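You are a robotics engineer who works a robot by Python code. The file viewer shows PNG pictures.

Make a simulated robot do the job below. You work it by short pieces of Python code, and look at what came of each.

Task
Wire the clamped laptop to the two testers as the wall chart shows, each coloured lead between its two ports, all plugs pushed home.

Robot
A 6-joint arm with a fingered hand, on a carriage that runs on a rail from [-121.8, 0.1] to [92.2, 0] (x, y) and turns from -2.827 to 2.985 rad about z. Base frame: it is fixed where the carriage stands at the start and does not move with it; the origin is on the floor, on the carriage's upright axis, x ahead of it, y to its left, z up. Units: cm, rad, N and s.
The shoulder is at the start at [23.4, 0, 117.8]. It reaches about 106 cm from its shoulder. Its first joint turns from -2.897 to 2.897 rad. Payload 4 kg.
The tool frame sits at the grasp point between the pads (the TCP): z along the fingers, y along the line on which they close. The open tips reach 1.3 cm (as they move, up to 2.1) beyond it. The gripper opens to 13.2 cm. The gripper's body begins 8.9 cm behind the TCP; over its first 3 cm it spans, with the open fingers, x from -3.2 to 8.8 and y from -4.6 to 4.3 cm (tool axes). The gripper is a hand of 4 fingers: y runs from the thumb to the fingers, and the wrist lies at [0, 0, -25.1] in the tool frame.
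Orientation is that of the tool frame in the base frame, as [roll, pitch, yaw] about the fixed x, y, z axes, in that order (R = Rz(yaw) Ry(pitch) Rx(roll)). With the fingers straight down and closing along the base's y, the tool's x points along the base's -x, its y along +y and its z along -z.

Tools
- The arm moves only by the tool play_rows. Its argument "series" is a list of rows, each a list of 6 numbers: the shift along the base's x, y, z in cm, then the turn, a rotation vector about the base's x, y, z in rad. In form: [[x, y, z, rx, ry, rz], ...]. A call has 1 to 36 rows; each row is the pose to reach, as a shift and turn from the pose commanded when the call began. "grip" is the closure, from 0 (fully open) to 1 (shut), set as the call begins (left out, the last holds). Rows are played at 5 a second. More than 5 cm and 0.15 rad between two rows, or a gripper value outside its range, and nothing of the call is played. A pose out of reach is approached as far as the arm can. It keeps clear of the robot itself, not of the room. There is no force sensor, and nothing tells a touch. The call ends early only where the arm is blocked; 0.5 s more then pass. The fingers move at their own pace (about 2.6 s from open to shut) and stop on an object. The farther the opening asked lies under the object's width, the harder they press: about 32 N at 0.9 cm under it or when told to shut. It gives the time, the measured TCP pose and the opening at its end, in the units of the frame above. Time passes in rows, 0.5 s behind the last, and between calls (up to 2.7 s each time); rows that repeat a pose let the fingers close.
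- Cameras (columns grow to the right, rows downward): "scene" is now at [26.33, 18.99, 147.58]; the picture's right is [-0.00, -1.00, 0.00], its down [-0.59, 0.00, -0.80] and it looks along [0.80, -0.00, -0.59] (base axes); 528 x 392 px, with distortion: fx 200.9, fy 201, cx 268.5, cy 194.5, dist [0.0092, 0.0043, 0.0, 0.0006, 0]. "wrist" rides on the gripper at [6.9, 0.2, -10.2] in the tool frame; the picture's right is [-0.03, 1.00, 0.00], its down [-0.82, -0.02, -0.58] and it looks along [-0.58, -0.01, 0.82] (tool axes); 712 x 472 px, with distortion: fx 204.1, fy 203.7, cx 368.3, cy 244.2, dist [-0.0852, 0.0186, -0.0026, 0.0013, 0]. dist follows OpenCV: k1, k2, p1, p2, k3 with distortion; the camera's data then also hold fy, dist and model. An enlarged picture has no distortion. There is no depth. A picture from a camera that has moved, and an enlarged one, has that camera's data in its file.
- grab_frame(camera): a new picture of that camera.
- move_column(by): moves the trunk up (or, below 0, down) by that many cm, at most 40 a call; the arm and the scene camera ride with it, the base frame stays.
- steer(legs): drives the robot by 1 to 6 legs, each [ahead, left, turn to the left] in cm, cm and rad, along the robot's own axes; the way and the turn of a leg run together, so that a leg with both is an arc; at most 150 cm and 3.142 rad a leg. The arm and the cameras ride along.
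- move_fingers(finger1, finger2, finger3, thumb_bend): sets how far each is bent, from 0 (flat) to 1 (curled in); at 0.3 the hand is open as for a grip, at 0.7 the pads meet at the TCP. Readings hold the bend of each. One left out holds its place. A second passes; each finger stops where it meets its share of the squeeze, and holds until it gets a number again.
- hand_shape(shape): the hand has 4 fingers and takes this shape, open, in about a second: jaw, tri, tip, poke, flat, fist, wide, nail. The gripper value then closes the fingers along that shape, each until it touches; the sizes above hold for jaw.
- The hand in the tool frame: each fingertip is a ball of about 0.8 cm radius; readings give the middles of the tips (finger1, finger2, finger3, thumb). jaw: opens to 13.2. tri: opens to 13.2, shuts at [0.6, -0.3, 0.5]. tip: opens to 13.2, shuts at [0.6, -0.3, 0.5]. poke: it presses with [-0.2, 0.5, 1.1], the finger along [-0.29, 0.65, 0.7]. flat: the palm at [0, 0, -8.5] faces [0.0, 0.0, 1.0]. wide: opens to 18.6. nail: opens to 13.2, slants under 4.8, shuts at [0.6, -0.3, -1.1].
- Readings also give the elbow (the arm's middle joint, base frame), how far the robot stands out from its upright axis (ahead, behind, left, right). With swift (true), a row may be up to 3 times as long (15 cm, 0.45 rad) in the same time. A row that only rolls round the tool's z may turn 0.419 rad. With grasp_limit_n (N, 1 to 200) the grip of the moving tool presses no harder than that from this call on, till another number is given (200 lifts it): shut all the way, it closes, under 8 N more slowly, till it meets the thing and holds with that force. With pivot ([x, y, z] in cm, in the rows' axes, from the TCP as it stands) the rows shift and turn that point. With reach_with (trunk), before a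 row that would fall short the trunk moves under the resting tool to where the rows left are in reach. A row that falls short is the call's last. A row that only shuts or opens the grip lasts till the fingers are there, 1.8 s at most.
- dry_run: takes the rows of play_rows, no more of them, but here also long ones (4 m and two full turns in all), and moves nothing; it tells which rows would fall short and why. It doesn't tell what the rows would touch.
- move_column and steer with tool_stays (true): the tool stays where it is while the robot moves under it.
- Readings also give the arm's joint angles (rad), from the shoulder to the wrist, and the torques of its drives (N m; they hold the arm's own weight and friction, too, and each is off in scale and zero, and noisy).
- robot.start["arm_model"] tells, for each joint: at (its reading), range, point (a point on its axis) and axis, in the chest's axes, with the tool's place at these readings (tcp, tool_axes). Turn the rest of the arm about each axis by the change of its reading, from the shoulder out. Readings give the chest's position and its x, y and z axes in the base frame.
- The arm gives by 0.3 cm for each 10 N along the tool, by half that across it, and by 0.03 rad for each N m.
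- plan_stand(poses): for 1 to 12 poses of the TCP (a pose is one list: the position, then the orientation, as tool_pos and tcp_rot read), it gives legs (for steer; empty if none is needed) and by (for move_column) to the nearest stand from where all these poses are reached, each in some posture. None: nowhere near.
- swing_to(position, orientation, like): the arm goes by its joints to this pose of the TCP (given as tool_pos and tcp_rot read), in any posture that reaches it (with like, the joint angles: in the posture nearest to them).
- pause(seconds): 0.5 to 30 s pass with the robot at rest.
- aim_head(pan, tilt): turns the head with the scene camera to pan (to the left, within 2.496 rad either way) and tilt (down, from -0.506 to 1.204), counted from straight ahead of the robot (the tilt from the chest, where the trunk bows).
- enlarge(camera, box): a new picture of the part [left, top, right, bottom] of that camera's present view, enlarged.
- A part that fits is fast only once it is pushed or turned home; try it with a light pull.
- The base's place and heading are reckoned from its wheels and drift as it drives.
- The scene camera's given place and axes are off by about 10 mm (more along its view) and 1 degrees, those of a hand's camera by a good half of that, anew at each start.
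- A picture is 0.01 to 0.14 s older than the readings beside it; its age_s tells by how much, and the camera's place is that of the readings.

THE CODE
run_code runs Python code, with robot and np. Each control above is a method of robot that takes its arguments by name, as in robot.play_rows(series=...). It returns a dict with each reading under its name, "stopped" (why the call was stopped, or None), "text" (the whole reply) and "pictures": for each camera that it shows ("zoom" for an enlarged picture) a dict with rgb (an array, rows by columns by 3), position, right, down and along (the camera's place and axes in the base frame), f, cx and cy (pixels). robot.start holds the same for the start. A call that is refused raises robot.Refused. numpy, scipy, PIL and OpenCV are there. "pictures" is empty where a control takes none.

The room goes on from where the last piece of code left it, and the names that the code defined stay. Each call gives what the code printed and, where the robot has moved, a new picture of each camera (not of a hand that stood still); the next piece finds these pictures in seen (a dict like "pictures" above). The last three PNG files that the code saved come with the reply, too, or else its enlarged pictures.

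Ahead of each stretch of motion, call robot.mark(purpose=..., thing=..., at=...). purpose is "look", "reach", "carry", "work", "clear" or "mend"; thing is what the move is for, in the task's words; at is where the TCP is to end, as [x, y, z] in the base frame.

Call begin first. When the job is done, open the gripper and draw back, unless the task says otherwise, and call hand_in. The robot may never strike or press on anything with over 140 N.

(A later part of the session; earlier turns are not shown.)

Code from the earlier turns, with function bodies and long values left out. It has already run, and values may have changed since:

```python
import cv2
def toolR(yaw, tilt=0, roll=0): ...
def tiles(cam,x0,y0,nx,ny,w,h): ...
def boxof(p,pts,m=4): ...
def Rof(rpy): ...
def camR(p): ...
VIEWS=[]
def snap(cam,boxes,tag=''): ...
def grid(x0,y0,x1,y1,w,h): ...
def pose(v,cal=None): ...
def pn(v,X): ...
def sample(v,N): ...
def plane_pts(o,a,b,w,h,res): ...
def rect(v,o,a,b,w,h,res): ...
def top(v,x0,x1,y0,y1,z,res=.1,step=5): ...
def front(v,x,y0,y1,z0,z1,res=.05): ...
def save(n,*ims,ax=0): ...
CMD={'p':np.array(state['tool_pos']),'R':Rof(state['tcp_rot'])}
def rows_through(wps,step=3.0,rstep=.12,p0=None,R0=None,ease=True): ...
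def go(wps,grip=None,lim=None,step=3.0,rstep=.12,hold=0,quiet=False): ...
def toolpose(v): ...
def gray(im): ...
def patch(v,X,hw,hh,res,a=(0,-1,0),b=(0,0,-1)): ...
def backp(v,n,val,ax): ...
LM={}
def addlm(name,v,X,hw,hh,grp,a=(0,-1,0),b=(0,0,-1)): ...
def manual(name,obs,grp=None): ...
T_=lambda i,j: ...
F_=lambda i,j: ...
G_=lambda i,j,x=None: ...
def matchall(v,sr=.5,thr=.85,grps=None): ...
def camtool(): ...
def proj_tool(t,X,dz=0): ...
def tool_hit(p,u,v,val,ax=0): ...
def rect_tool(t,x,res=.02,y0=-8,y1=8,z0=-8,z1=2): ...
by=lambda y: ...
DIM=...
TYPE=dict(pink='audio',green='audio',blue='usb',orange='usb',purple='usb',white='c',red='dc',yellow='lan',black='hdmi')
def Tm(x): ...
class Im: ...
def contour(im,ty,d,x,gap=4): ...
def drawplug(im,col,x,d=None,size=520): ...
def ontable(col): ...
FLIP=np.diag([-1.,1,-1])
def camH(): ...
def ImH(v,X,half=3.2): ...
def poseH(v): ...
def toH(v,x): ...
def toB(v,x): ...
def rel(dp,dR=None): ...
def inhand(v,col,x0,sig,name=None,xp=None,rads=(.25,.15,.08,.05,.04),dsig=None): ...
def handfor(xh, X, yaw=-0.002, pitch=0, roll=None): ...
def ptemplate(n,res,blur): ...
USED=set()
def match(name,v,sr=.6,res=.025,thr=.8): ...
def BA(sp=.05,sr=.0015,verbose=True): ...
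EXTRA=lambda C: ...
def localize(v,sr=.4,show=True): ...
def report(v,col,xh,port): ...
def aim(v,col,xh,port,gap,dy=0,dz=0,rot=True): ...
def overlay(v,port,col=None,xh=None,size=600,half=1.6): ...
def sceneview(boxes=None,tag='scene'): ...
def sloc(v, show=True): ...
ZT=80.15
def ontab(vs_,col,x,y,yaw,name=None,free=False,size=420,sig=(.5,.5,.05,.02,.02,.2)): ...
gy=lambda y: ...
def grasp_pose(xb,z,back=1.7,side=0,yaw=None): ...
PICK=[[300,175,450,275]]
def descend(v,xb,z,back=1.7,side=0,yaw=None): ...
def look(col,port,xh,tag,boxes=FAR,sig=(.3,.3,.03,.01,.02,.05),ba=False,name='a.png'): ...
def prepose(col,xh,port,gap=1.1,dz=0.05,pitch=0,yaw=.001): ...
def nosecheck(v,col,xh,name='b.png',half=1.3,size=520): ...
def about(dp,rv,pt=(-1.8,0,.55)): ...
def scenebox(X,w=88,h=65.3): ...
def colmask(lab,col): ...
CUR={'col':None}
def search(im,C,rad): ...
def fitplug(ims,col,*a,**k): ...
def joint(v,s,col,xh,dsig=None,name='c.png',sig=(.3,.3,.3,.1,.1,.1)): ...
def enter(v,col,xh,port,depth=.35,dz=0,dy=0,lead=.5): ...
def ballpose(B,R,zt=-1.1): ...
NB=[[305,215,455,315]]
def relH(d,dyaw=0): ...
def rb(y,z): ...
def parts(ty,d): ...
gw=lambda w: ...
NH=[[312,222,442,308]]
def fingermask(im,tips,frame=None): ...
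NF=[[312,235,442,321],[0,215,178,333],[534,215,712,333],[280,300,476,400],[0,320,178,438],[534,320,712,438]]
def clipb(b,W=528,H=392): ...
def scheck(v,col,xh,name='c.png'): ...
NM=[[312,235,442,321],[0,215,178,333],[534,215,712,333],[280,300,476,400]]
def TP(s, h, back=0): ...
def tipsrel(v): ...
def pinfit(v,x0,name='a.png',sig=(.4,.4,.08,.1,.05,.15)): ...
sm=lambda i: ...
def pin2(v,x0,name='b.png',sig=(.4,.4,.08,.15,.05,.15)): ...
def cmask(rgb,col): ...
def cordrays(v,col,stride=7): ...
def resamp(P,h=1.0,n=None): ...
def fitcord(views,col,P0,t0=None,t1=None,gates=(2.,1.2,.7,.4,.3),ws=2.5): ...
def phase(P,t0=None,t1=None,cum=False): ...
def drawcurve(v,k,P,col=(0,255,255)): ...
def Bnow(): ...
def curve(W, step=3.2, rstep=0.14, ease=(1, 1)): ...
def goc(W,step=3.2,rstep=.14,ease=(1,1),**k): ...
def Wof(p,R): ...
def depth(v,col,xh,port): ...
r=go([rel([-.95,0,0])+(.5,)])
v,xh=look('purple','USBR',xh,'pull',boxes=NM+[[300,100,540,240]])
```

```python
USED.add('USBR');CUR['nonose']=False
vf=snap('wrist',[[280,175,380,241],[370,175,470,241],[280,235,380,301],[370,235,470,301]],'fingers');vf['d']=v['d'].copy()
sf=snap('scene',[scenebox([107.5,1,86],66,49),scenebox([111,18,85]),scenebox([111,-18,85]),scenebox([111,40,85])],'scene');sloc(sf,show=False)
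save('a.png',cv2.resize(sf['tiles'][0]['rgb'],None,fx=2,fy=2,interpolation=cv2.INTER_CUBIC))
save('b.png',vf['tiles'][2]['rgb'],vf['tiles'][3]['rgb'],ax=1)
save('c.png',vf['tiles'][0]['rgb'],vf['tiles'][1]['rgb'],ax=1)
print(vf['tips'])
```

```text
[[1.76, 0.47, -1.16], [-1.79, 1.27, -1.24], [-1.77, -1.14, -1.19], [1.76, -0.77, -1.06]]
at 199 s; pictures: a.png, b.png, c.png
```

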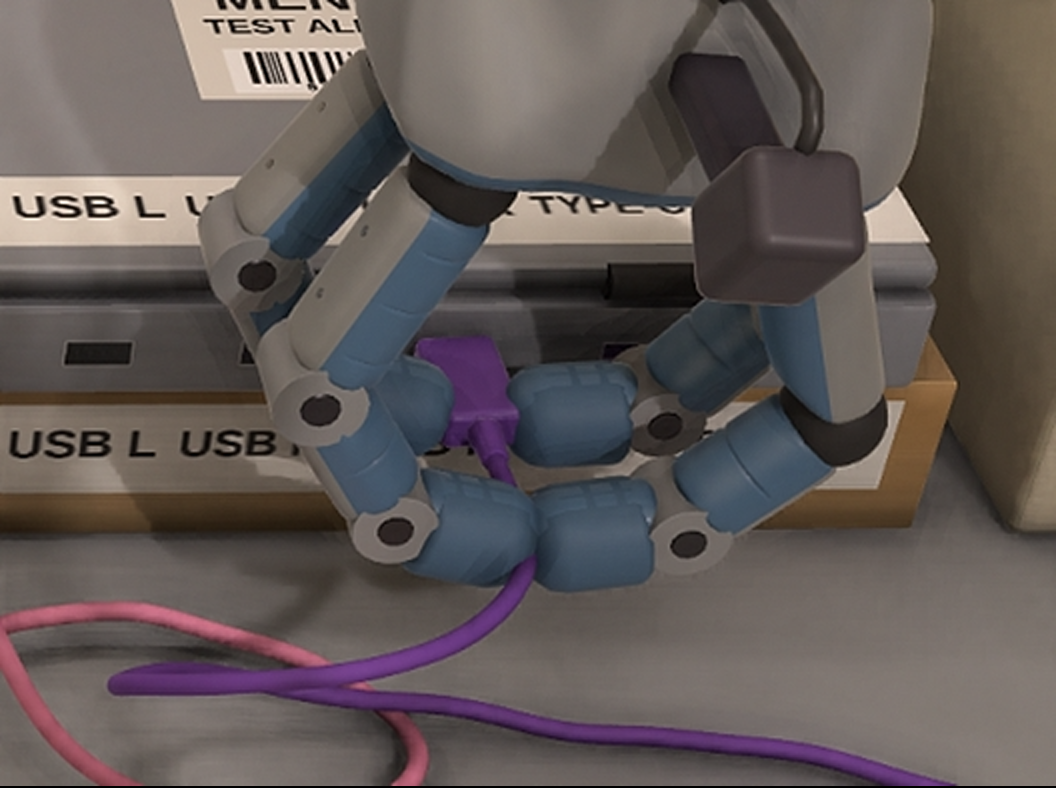

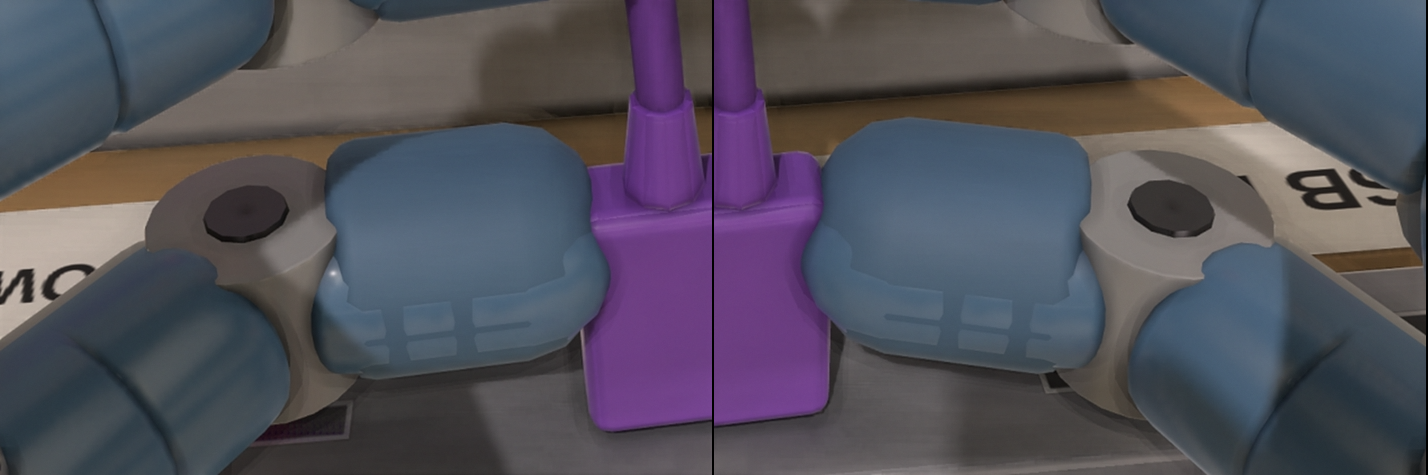

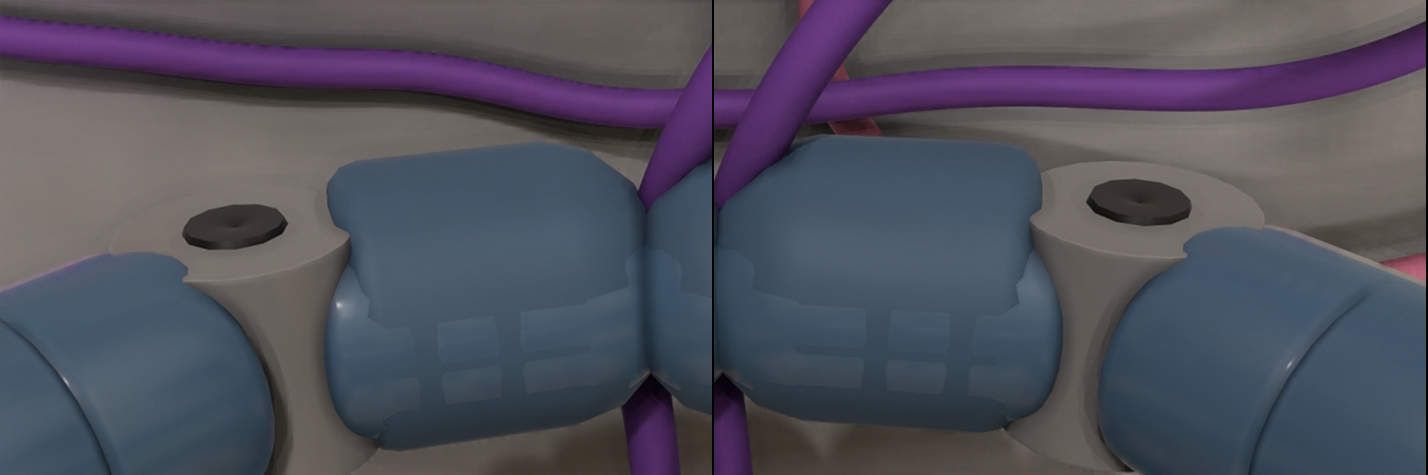

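```python
def tray(v,k,u):
    t=v['tiles'][k];p,R=pose(v);D=np.array([(u[0]-t['cx'])/t['f'],(u[1]-t['cy'])/t['f'],1])@camR(t).T@v['R']@R.T;return p,D/np.linalg.norm(D)
def tri2(*rs):
    A=sum(np.eye(3)-np.outer(d,d) for p,d in rs);b=sum((np.eye(3)-np.outer(d,d))@p for p,d in rs);X=np.linalg.solve(A,b)
    return X,max(np.linalg.norm(np.cross(X-p,d)) for p,d in rs)
pH,RH=poseH(vf);P=LM['USBR']['X']
for nm,k,u,us in (('front right',2,(246,210),(665/2,426/2)),('rear right',0,(235,224),(688/2,544/2)),('rear left',1,(1139-714,200),(394/2,531/2))):
    X,e=tri2(tray(vf,k,u),tray(sf,0,np.array(us)-.25));print(nm,'port',(X-P).round(2),'H',(RH.T@(X-pH)).round(2),round(e,3))
# front left on the same plane in H
def onx(r_,xH):
    p,d=RH.T@(r_[0]-pH),RH.T@r_[1];return p+d*(xH-p[0])/d[0]
Xr=RH.T@(tri2(tray(vf,2,(246,210)),tray(sf,0,(332.25,212.75)))[0]-pH)
q=onx(tray(vf,3,(1171-714,206)),Xr[0]);print('front left H',q.round(2),'port',(RH@q+pH-P).round(2))
print('radius',np.linalg.norm(onx(tray(vf,3,(1273-714,220)),Xr[0]+.08)-onx(tray(vf,3,(1171-714,213)),Xr[0]+.08)).round(2))
for k in (1,2): print('tip',(pH+RH@(FLIP@np.array(vf['tips'][k]))-P).round(2))
for nm,us in (('PIP rear left',(321/2,411/2)),):
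    q=onx(tray(sf,0,us),-2.85);print(nm,q.round(2))
```

```text
front right port [-3.1  -3.38  0.59] H [ 0.84 -3.34  1.62] 0.006
rear right port [-6.64 -2.77  0.68] H [-2.71 -2.82  1.62] 0.007
rear left port [-6.53  2.72  0.93] H [-2.75  2.67  1.42] 0.006
front left H [0.84 3.47 1.61] port [-2.9   3.4   1.12]
radius 0.79
tip [-2.03  1.21  0.56]
tip [-2.12 -1.19  0.31]
PIP rear left [-2.85  4.65  4.15]
at 199 s; pictures: none, as the robot has not moved
```

```python
sv=sceneview();sloc(sv,show=False)
save('a.png',top(sv,92,108,20,54,80.5,res=.028,step=2))
save('b.png',top(sv,84,108,-38,-4,80.5,res=.03,step=2))
save('c.png',top(sv,92,110,-6,24,80.4,res=.028,step=2))
```

```text
at 199 s; pictures: a.png, b.png, c.png
```

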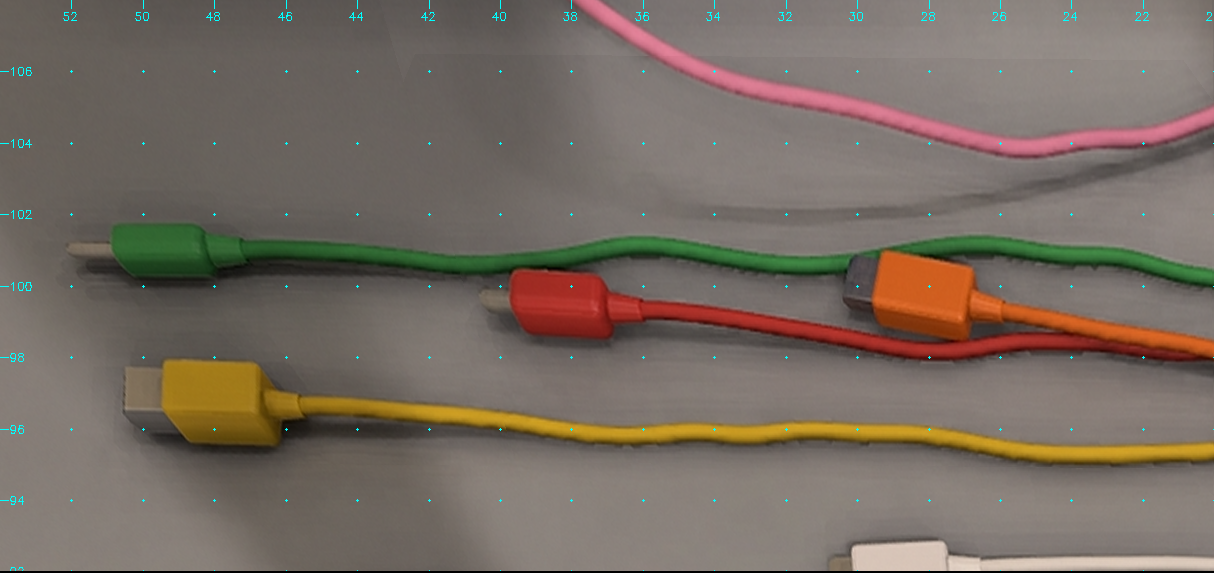

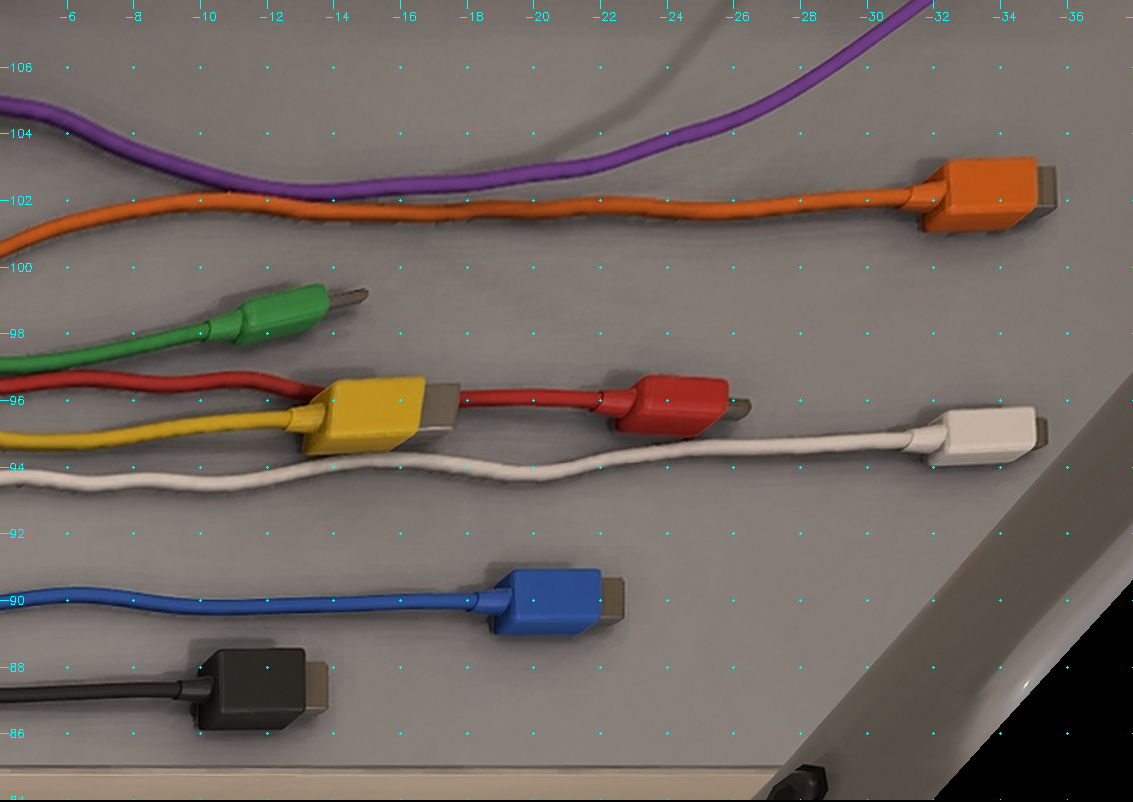

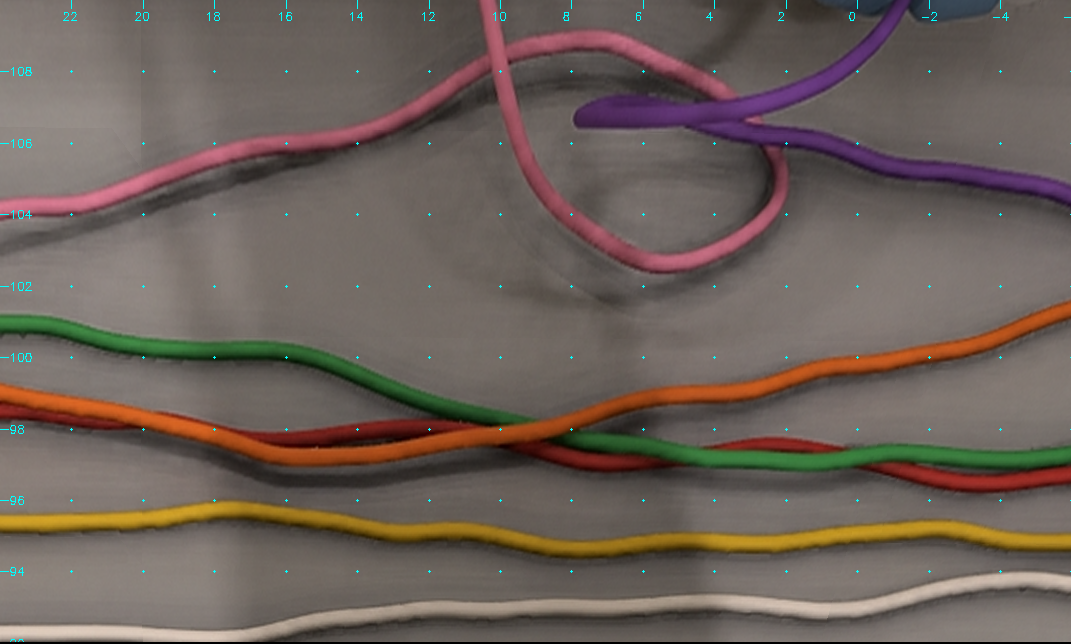

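```python
def calib(col,items,d0=None,size=300):
    # items: (views,x,y,yaw) for each end; shared dimensions by turns
    ty=TYPE[col];d=np.array(d0 or DIM[ty],float);out=[];pics=[]
    for vs_,x,y,yaw in items:
        c=np.array([x,y,ZT+d[2]/2]);fr=c+d[0]/2*np.array([np.cos(yaw),np.sin(yaw),0])
        ims=[Im(v_,c+.4*(fr-c),half=3.0) for v_ in vs_];ims=[i for i in ims if i.ok.mean()>.5]
        xx,dd,sd=fitplug(ims,col,np.r_[fr,0,0,yaw],(.5,.5,.3,.01,.01,.2),[.03,.2,.2,.06,.2,.15,.1],rads=(.4,.3,.2,.15,.1,.08,.06),d0=d,extra=lambda z:np.array([(z[2]-80.13-z[8]/2)/.02]))
        print(col,xx.round(3),dd.round(3),'sd',sd[6:].round(2),len(ims));out.append((xx,dd,sd));pics+=[cv2.resize(drawplug(i,col,xx,dd,size),(size,size)) for i in ims[:2]]
    return out,np.concatenate(pics,1)
V123=[VIEWS[2],VIEWS[3],VIEWS[1]]
o1,p1=calib('yellow',[([sv,VIEWS[0]],96.7,47.7,1.5),([sv]+V123,95.3,-14.9,-1.53)])
o2,p2=calib('red',[([sv,VIEWS[0]],99.5,38.2,1.5),([sv]+V123,95.8,-24.1,-1.62)])
o3,p3=calib('white',[([sv,VIEWS[0]],92.1,28.7,1.57),([sv]+V123,94.9,-33.4,-1.55)])
o4,p4=calib('black',[([sv,VIEWS[0]],87,50.8,1.57),([sv]+V123,87.3,-11.5,-1.55)])
save('a.png',p1,p2);save('b.png',p3,p4)
```

```text
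yellow [96.566 48.942 80.754 -0.002 -0.003  1.537] [2.627 1.453 1.247 0.124 1.208 1.224 0.74 ] sd [0.02 0.03 0.03 0.04 0.02 0.04 0.05] 2
yellow [ 95.282 -15.955  80.75    0.003  -0.006  -1.543] [2.595 1.676 1.23  0.214 1.144 1.32  0.864] sd [0.03 0.01 0.03 0.03 0.03 0.01 0.04] 3
red [99.57  39.477 80.676 -0.    -0.     1.422] [2.601 1.114 1.092 0.221 0.965 0.739 0.55 ] sd [0.02 0.04 0.04 0.04 0.03 0.02 0.1 ] 2
red [ 95.712 -25.287  80.607  -0.001  -0.     -1.611] [2.583 1.19  0.982 0.216 0.96  0.461 0.55 ] sd [0.01 0.01 0.02 0.02 0.02 0.01 0.1 ] 4
white [91.933 30.089 80.486 -0.    -0.001  1.619] [2.628 1.295 0.711 0.152 0.685 0.602 0.153] sd [0.02 0.05 0.06 0.03 0.01 0.05 0.06] 2
white [ 95.051 -34.78   80.428  -0.     -0.002  -1.527] [2.613 1.299 0.594 0.12  0.657 0.822 0.233] sd [0.02 0.01 0.03 0.02 0.01 0.01 0.03] 4
black [86.779 52.05  80.672  0.001 -0.     1.582] [2.625 1.939 1.083 0.15  0.932 1.433 0.444] sd [0.02 0.02 0.02 0.03 0.02 0.02 0.03] 2
black [ 87.309 -12.778  80.567  -0.003  -0.003  -1.561] [2.625 1.949 0.965 0.079 0.932 1.384 0.446] sd [0.02 0.01 0.03 0.03 0.02 0.01 0.04] 2
at 199 s; pictures: a.png, b.png
```

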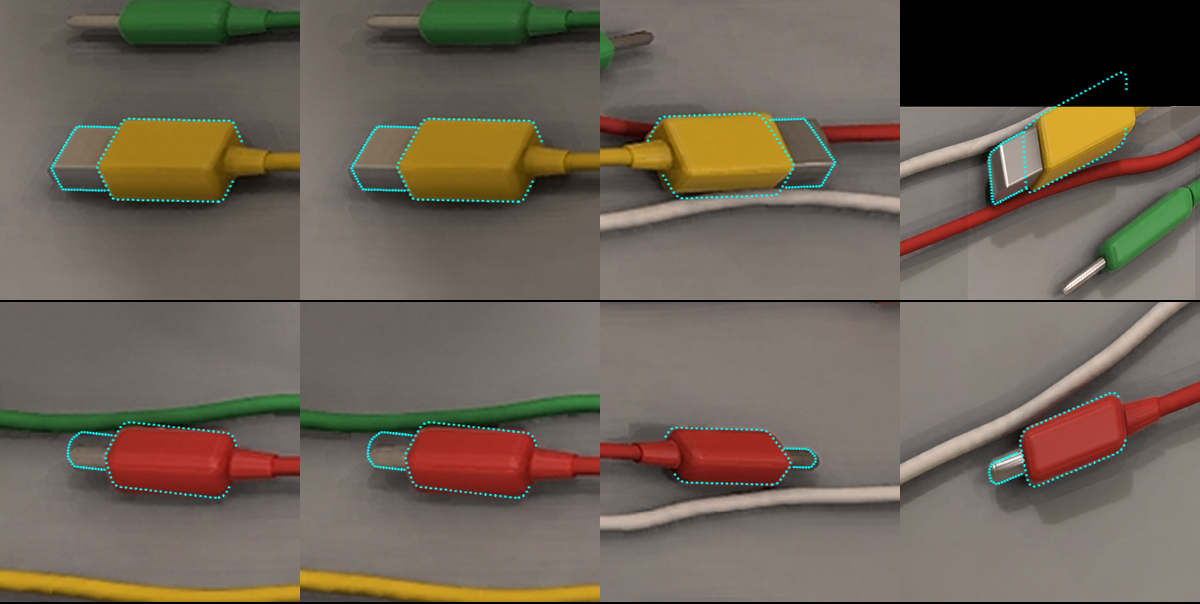

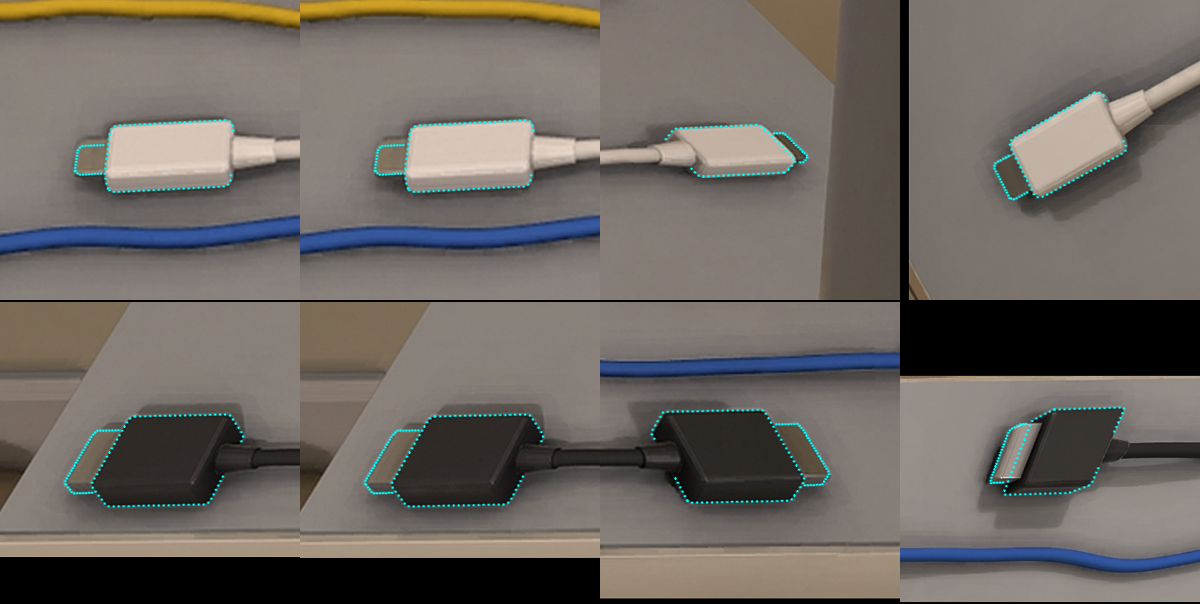

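```python
DIM['lan']=[2.6,1.55,1.25,.17,1.2,1.17,.8];DIM['dc']=[2.6,1.1,1.1,.25,.96,.53,.53];DIM['c']=[2.6,1.3,.65,.14,.66,.83,.25];DIM['hdmi']=[2.61,1.95,1.02,.14,.93,1.4,.445]
xg=ontab([sv],'green',101,49.5,1.53,name='b.png')
robot.mark(purpose='clear',thing='purple lead, laptop plug',at=(CMD['p']+[-.5,0,4]).tolist())
r=go([rel([.2,0,0])],grip=gw(2.2),hold=2)
u=np.array([np.cos(xg[5]),np.sin(xg[5]),0]);B=xg[:3]-1.9*u
robot.mark(purpose='reach',thing='green lead, tester plug',at=[B[0],B[1]-1.8,80])
w0=Wof(CMD['p'],CMD['R'])
W=[w0,[w0[0]-.3,w0[1],w0[2]+2.2,*w0[3:]],[106.5,6,91.5,.15],[102.5,30,90.5,1.0],[B[0],B[1]-2,86,xg[5]-.03],[B[0],B[1],83.6,xg[5]]]
r=goc(W,step=4.2)
v=snap('wrist',PICK+[[0,215,178,333],[110,200,288,318]],'greenL pre');localize(v)
xg=ontab([v],'green',*(xg[:2]-1.33*u[:2]),xg[5],name='a.png')
```

```text
green front [100.852  50.619  80.64    0.001   0.      1.583] sd [0.05 0.04 0.05 0.02 0.02 0.01] 
t 199.8 n 3 stop None pos [107.31, 0.74, 84.45] err [-0.16 -0.1   0.04] [ 0.0046 -0.0002  0.0008] w 2.28 bend [0.69, 0.68, 0.68, 0.53] chest [56.75, 0.13, 95.98]
t 203.5 n 16 stop None pos [100.74, 46.95, 82.45] err [-0.16  0.03 -0.05] [-0.003  -0.0016 -0.0005] w 2.31 bend [0.69, 0.69, 0.68, 0.53] chest [56.75, 0.14, 95.98]
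loc 2 d [-0.01   0.021  0.022  0.    -0.    -0.   ] res [0.3 0.3] ['LISTEN']
green front [101.02   50.681  80.597   0.     -0.009   1.57 ] sd [0.   0.03 0.04 0.02 0.01 0.  ]
at 204 s; pictures: scene, wrist, b.png, a.png
```

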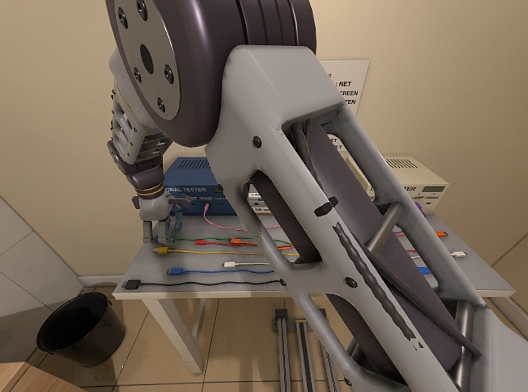

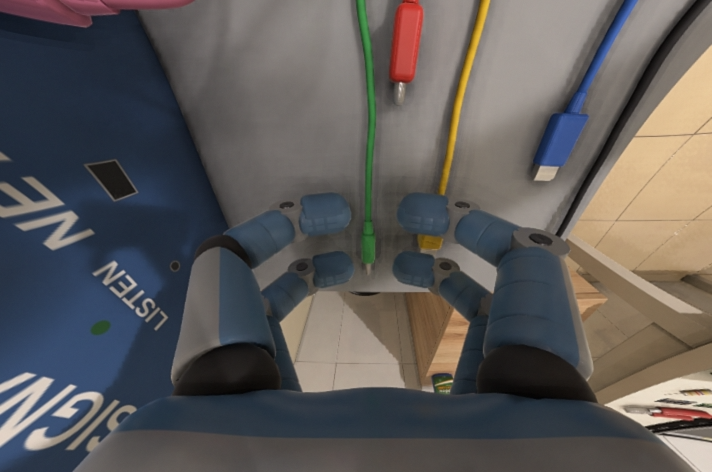

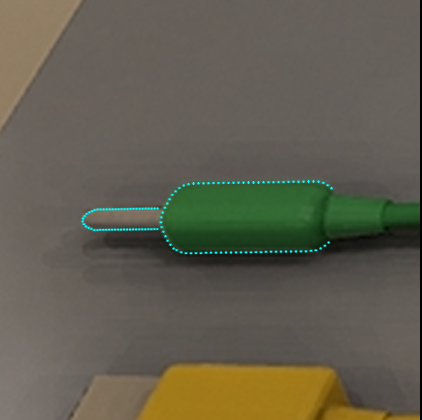

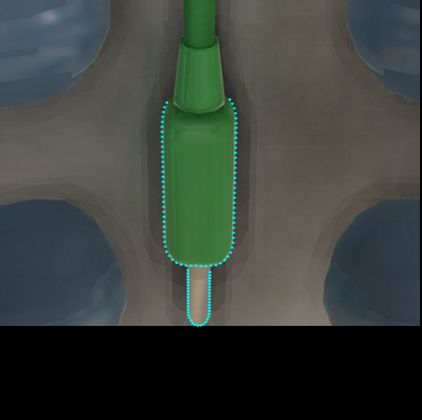

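```python
def hoff(v):
    p,R=poseH(v);o=CMD['p']-p;o[2]=0;return o
u=np.array([np.cos(xg[5]),np.sin(xg[5]),0]);B=xg[:3]-1.9*u;o=hoff(v);print(B,o);Rg=toolR(xg[5])
def BP(B,dx,dy,z,R): return ballpose([B[0]+dx,B[1]+dy,z],R)
r=go([BP(B+o,0,0,82.2,Rg)+(.8,),BP(B+o,.15,0,81.45,Rg)+(.8,),BP(B+o,.95,0,81.2,Rg)+(.45,),BP(B+o,1.0,0,80.87,Rg)+(.4,)],grip=gw(1.5),lim=9)
print(r['joint torques'],r['fingertips'])
v=snap('wrist',NB+[[380,215,500,295]],'greenL down');v['d']=np.zeros(6);print((poseH(v)[0]-CMD['p']).round(2))
save('a.png',v['tiles'][0]['rgb'],v['tiles'][1]['rgb'],ax=1)
```

```text
[101.01847806  48.78083512  80.59711861] [ 0.16992503 -0.20739017  0.        ]
t 205.2 n 6 stop None pos [102.11, 46.95, 79.84] err [-0.08  0.18  0.07] [-0.      0.0006  0.0038] w 1.45 bend [0.71, 0.7, 0.71, 0.56] chest [56.75, 0.13, 95.98]
[-0.63, -25.99, 0.02, -6.77, -0.24, -0.2, -0.03] [[1.82, 1.54, -1.07], [-1.81, 1.67, -1.01], [-1.78, -1.61, -1.11], [1.91, -1.52, -1.01]]
[-0.17  0.22 -0.05]
at 205 s; pictures: scene, wrist, a.png
```

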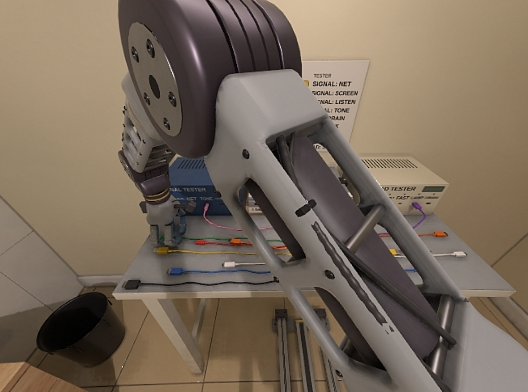

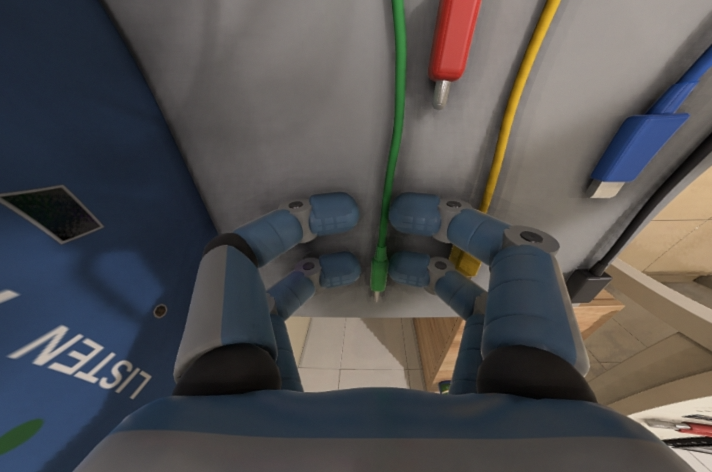

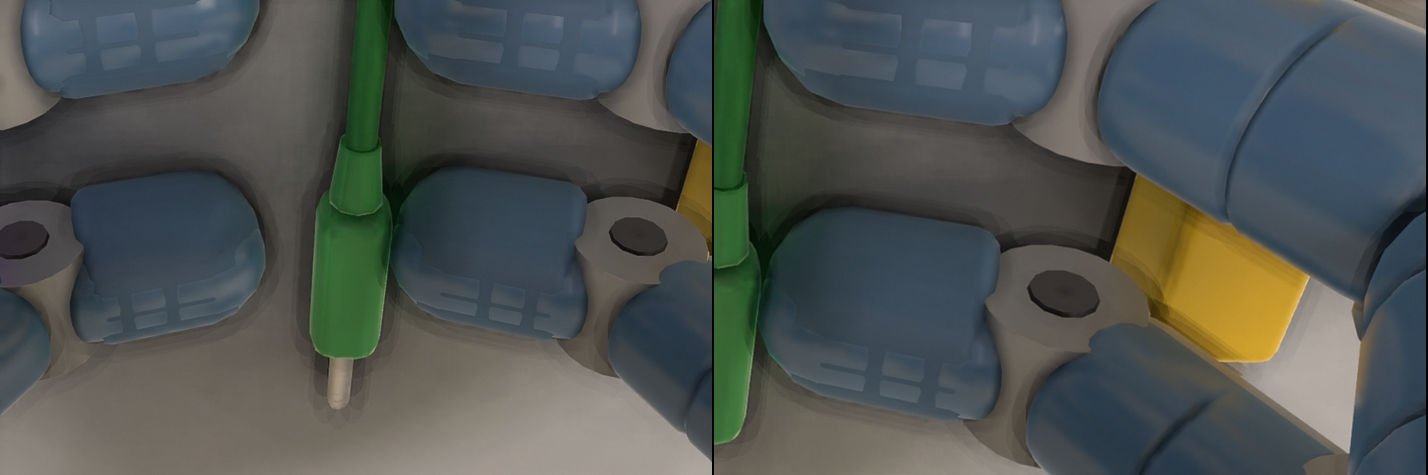

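```python
def pinchlift(col,x0,up=(0,0,2.2),name='a.png',dsig=None,sig=(.4,.3,.1,.15,.05,.1),thing=None):
    r=go([rel([0,0,0])],grip=1.0,lim=9,hold=2)
    r=go([rel([0,0,.8])+(.8,),rel(up)+(.85,)]);print(r['fingertips'])
    v=snap('wrist',NH,col+' lifted');return v,inhand(v,col,x0,sig,name,dsig=dsig)
robot.mark(purpose='carry',thing='green lead, tester plug',at=[105.3,47.3,84.5])
v,xh=pinchlift('green',[3.75,0,.75,0,0,0],up=(0,.1,2.3))
```

```text
t 206.4 n 3 stop None pos [101.95, 46.86, 79.95] err [-0.24  0.09  0.18] [-0.001   0.0006  0.0038] w 0.1 bend [0.74, 0.72, 0.72, 0.62] chest [56.74, 0.13, 95.98]
t 207.4 n 3 stop None pos [102.24, 46.85, 81.78] err [ 0.05 -0.02 -0.29] [ 0.     -0.0016  0.0038] w 0.09 bend [0.75, 0.74, 0.73, 0.85] chest [56.75, 0.13, 95.98]
[[1.84, 0.7, -1.09], [-1.81, 0.94, -1.12], [-1.85, -1.12, -1.16], [1.87, -0.78, -1.14]]
green in hand [ 3.799  0.021  0.781  0.003 -0.033  0.006] sd [0.046 0.003 0.04  0.028 0.006 0.003] tip [5.178 0.029 0.827]
at 207 s; pictures: scene, wrist, a.png
```

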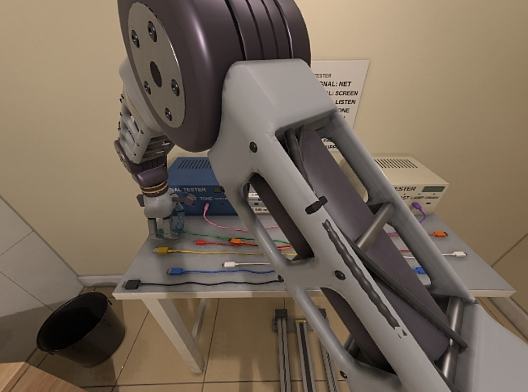

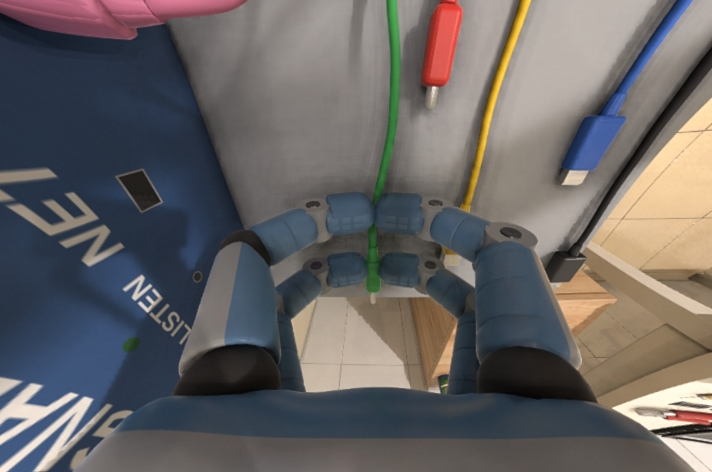

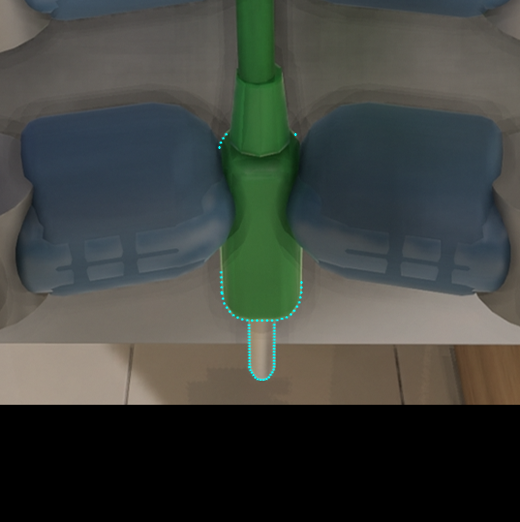

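```python
def carry(col,xh,port,mid,gap=.8,step=3.2,run=2.0,**k):
    pp,Rp=prepose(col,xh,port,gap=gap,**k);we=Wof(pp,Rp);print('end',np.round(we,3))
    w0=Wof(CMD['p'],CMD['R'])
    return goc([w0]+mid+[[we[0]-run,we[1],we[2]+.1,we[3]+(np.sign(w0[3])*.03 if abs(w0[3])>.5 else 0),*we[4:]],we],step=step)
r=carry('green',xh,'LISTEN',[[102.6,48.6,85.3,1.0]])
v,xh=look('green','LISTEN',xh,'pre',boxes=NF)
```

```text
end [107.179  47.367  85.638  -0.005  -0.033  -0.   ]
t 210.7 n 14 stop None pos [105.28, 47.21, 84.56] err [-0.06 -0.17 -0.04] [-0.0004 -0.0004  0.0006] w 0.08 bend [0.75, 0.74, 0.73, 0.85] chest [56.75, 0.13, 95.98]
loc 16 d [-0.087  0.007 -0.012 -0.001 -0.001 -0.   ] res [0.6 1.8] ['LAN', 'VIDEO']
green in hand [ 3.79   0.034  0.787  0.003 -0.035  0.014] sd [0.031 0.003 0.026 0.01  0.005 0.003] tip [5.169 0.054 0.835] 
tip-port [-0.811 -0.004  0.141] front-port [-2.191 -0.017  0.136] rpy [ 0.003 -0.004  0.01 ]
hand-cmd [-0.   -0.03  0.07]
at 211 s; pictures: scene, wrist, a.png
```

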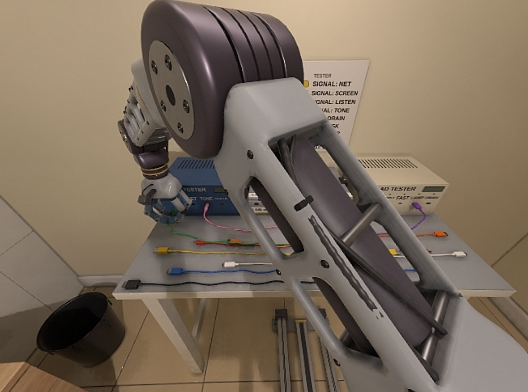

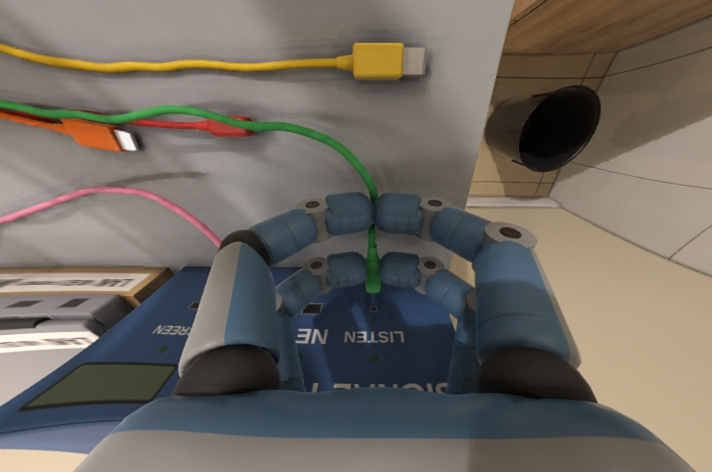

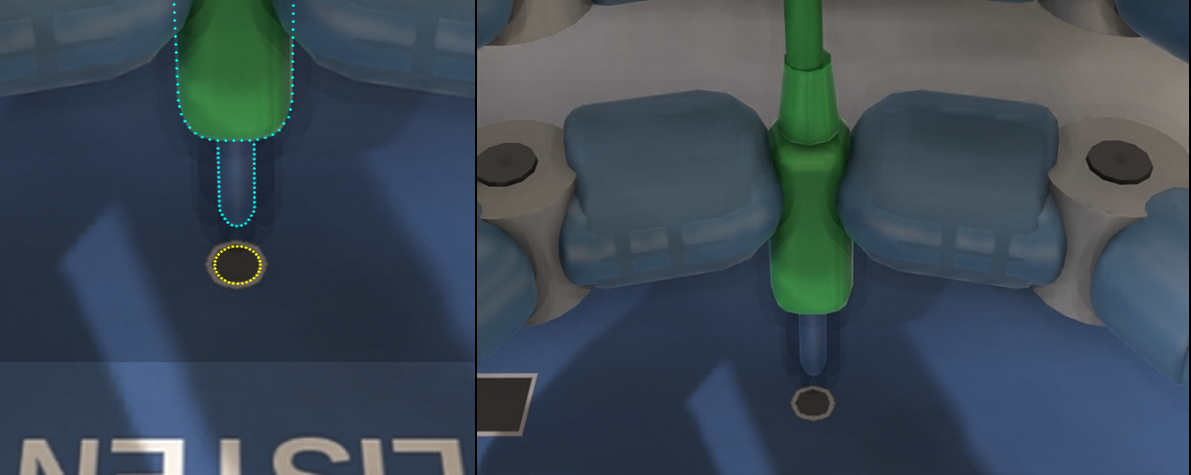

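```python
robot.mark(purpose='work',thing='green lead into signal tester LISTEN',at=(CMD['p']+[2.2,0,0]).tolist())
w=aim(v,'green',xh,'LISTEN',.14);r=go([w+(.45,)]);print(r['joint torques'])
v,xh=look('green','LISTEN',xh,'near',boxes=NM)
```

```text
t 211.4 n 2 stop None pos [105.9, 47.26, 84.55] err [-0.11 -0.16  0.07] [-0.0023  0.0049  0.0013] w 0.08 bend [0.75, 0.74, 0.73, 0.85] chest [56.75, 0.13, 95.98]
[-0.63, -27.27, 0.27, -8.04, 0.06, -0.16, -0.09]
loc 9 d [-0.092  0.016 -0.041 -0.001 -0.    -0.   ] res [0.2 1.6] ['LAN']
green in hand [ 3.785  0.034  0.788  0.004 -0.034  0.016] sd [0.031 0.003 0.026 0.009 0.005 0.003] tip [5.164 0.057 0.835] 
tip-port [-0.214 -0.087  0.099] front-port [-1.594 -0.091  0.106] rpy [0.004 0.005 0.003]
hand-cmd [-0.07 -0.12  0.19]
at 211 s; pictures: scene, wrist, a.png
```

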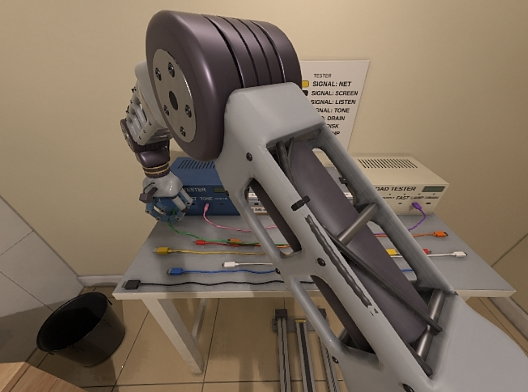

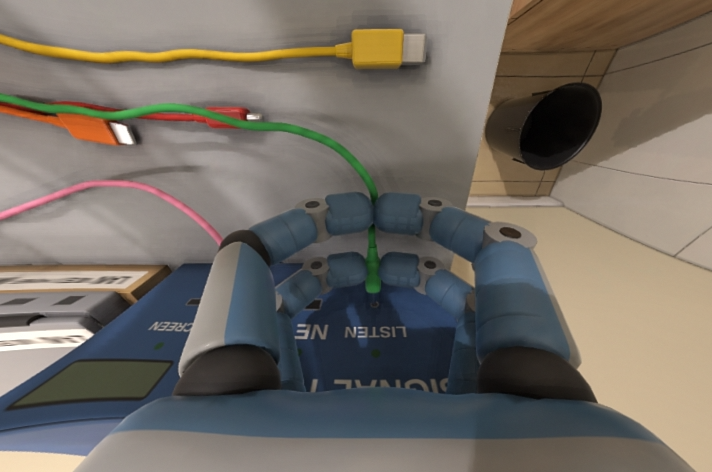

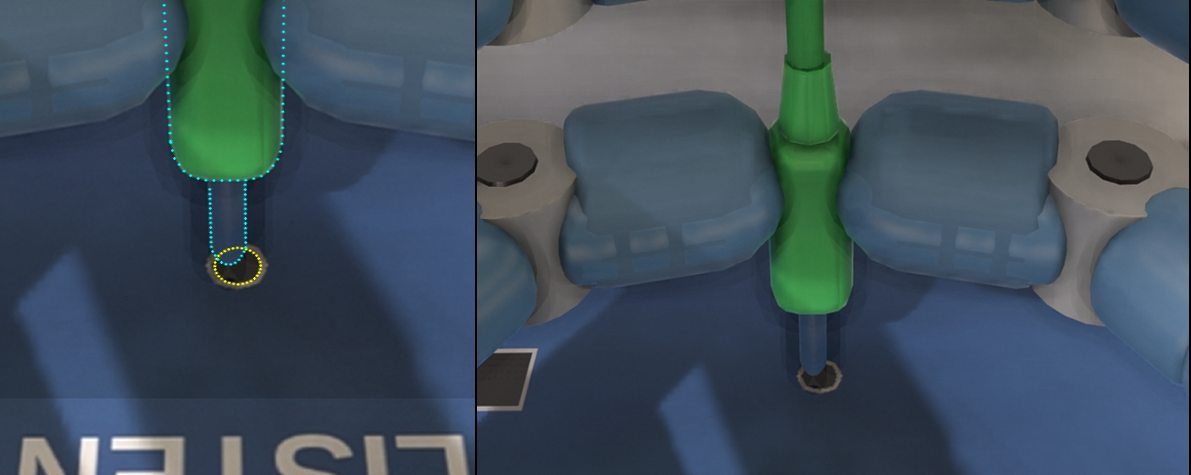

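```python
r=go([rel([.1,.1,-.09])+(.3,),rel([.95,.12,-.1])+(.35,)]);print(r['joint torques'])
CUR['nonose']=True
v,xh=look('green','LISTEN',xh,'enter',boxes=NM);print('depth',depth(v,'green',xh,'LISTEN'))
```

```text
t 212.6 n 4 stop None pos [106.71, 47.44, 84.46] err [-0.25 -0.1   0.08] [-0.0003  0.0019  0.0012] w 0.08 bend [0.75, 0.74, 0.73, 0.85] chest [56.74, 0.13, 95.98]
[0.41, -27.88, -0.09, -8.58, -0.36, -0.71, -0.15]
loc 9 d [-0.035 -0.013 -0.018 -0.     0.001 -0.001] res [0.4 1.7] ['LAN']
green in hand [ 3.774 -0.009  0.793  0.004 -0.038 -0.006] sd [0.033 0.005 0.026 0.01  0.018 0.006] tip [ 5.153 -0.017  0.845] 
tip-port [ 0.647 -0.022 -0.027] front-port [-0.733  0.003 -0.023] rpy [ 0.003  0.002 -0.019]
hand-cmd [-0.15 -0.11  0.16]
depth -0.759
at 213 s; pictures: scene, wrist, a.png
```

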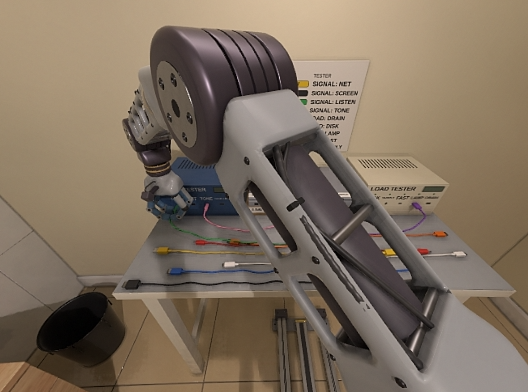

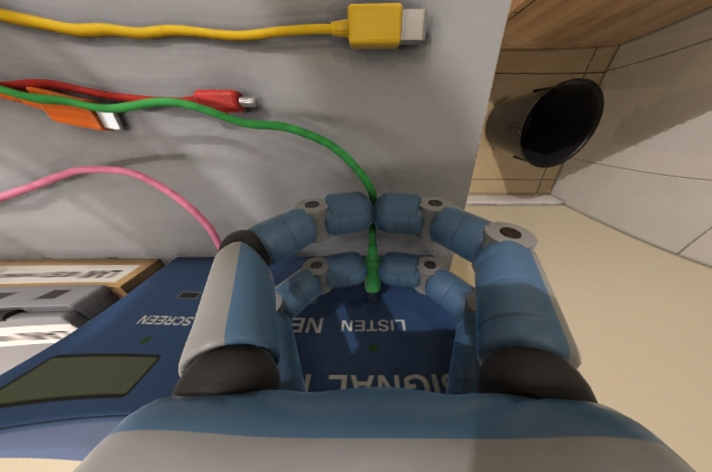

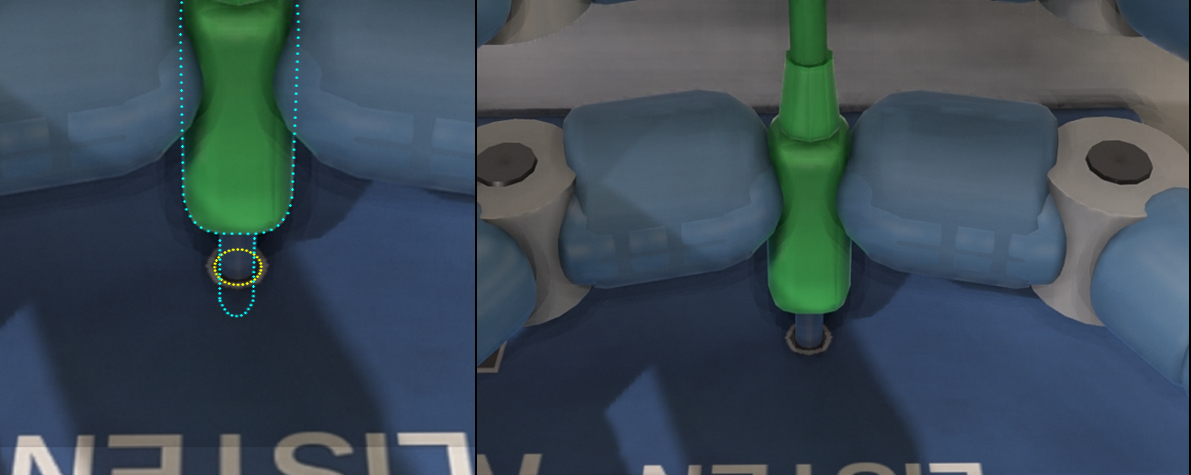

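```python
r=go([rel([0,0,0]),rel([1.45,-.03,-.02])+(.35,)],grip=1.0,lim=32);print(r['joint torques'],r['fingertips'])
v,xh=look('green','LISTEN',xh,'home',boxes=NM);print('depth',depth(v,'green',xh,'LISTEN'))
```

```text
t 214.2 n 6 stop None pos [107.64, 47.6, 84.33] err [-0.77  0.09 -0.03] [-0.0042  0.006  -0.0007] w 0.0 bend [0.76, 0.74, 0.73, 0.84] chest [56.67, -0.05, 96.08]
[7.85, -28.59, 0.24, -13.91, -2.74, -4.81, -0.25] [[1.73, 0.57, -1.12], [-1.81, 0.94, -1.12], [-1.84, -1.19, -1.17], [1.8, -0.61, -1.02]]
loc 9 d [-0.143  0.035  0.003  0.    -0.001 -0.001] res [0.3 1.6] ['LAN']
green in hand [ 3.767 -0.092  0.796  0.004 -0.037 -0.002] sd [0.035 0.006 0.028 0.01  0.02  0.009] tip [ 5.146 -0.095  0.847] 
tip-port [ 1.465 -0.021 -0.108] front-port [ 0.085  0.001 -0.102] rpy [ 0.001  0.004 -0.016]
hand-cmd [-0.78  0.01  0.1 ]
depth -0.027
at 214 s; pictures: scene, wrist, a.png
```

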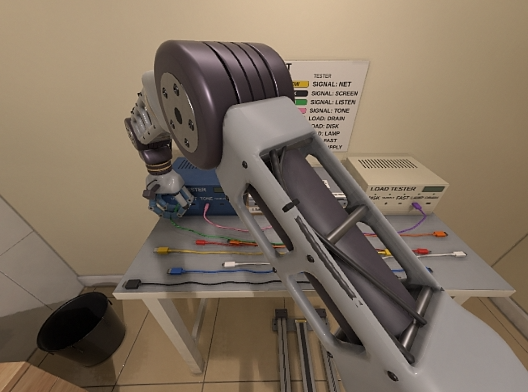

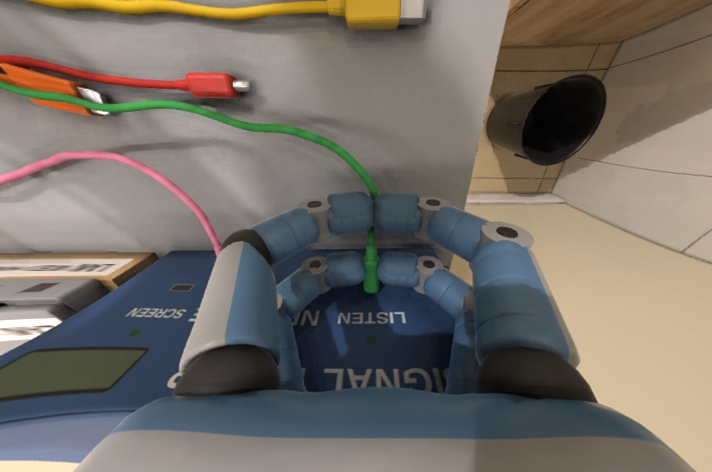

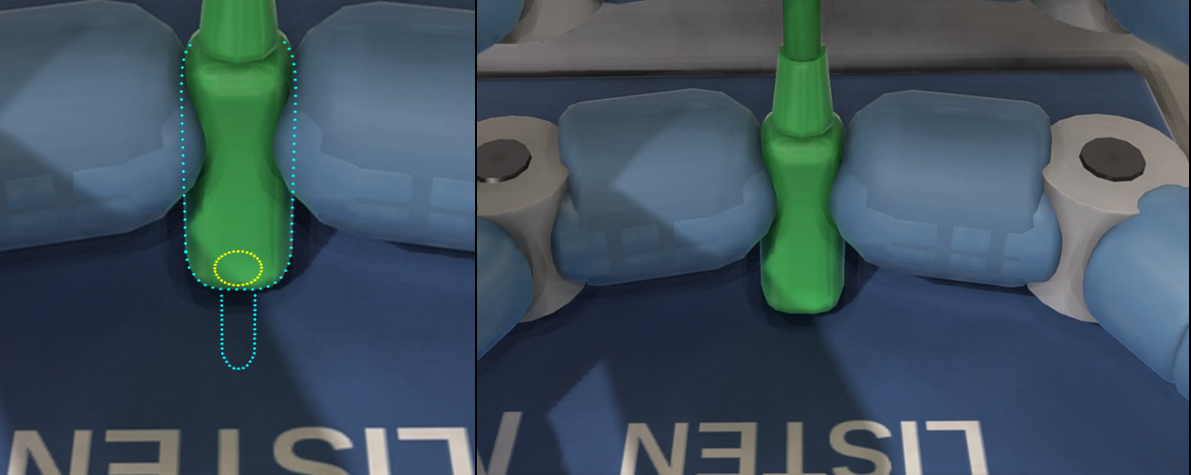

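```python
r=go([rel([-1.0,0,0])+(.5,)]);print(r['joint torques'])
v,xh=look('green','LISTEN',xh,'pull',boxes=NM+[[0,40,178,158],[140,40,318,158],[300,0,478,118]]);print('depth',depth(v,'green',xh,'LISTEN'))
xy=ontab([v],'yellow',96.65,47.7,1.54,name='b.png',free=True)
```

```text
t 215.0 n 2 stop None pos [107.62, 47.57, 84.33] err [ 0.21  0.06 -0.03] [0.0009 0.0009 0.0021] w 0.0 bend [0.76, 0.74, 0.73, 0.84] chest [56.9, 0.14, 95.97]
[-2.39, -26.53, 0.05, -6.57, 0.7, 0.57, -0.14]
loc 9 d [-0.053  0.022 -0.043  0.    -0.001 -0.   ] res [0.3 1.7] ['LAN']
green in hand [ 3.76  -0.065  0.811  0.004 -0.044 -0.006] sd [0.033 0.006 0.026 0.01  0.018 0.007] tip [ 5.139 -0.073  0.871] 
tip-port [ 1.44  -0.032 -0.059] front-port [ 0.061 -0.005 -0.07 ] rpy [ 0.005 -0.008 -0.019]
hand-cmd [ 0.21 -0.03  0.1 ]
depth -0.017
yellow front [96.544 49.012 80.789 -0.008 -0.004  1.553] sd [0.05 0.01 0.05 0.02 0.01 0.  ] [2.667 1.547 1.274 0.191 1.2   1.17  0.8  ]
at 215 s; pictures: scene, wrist, a.png, b.png
```

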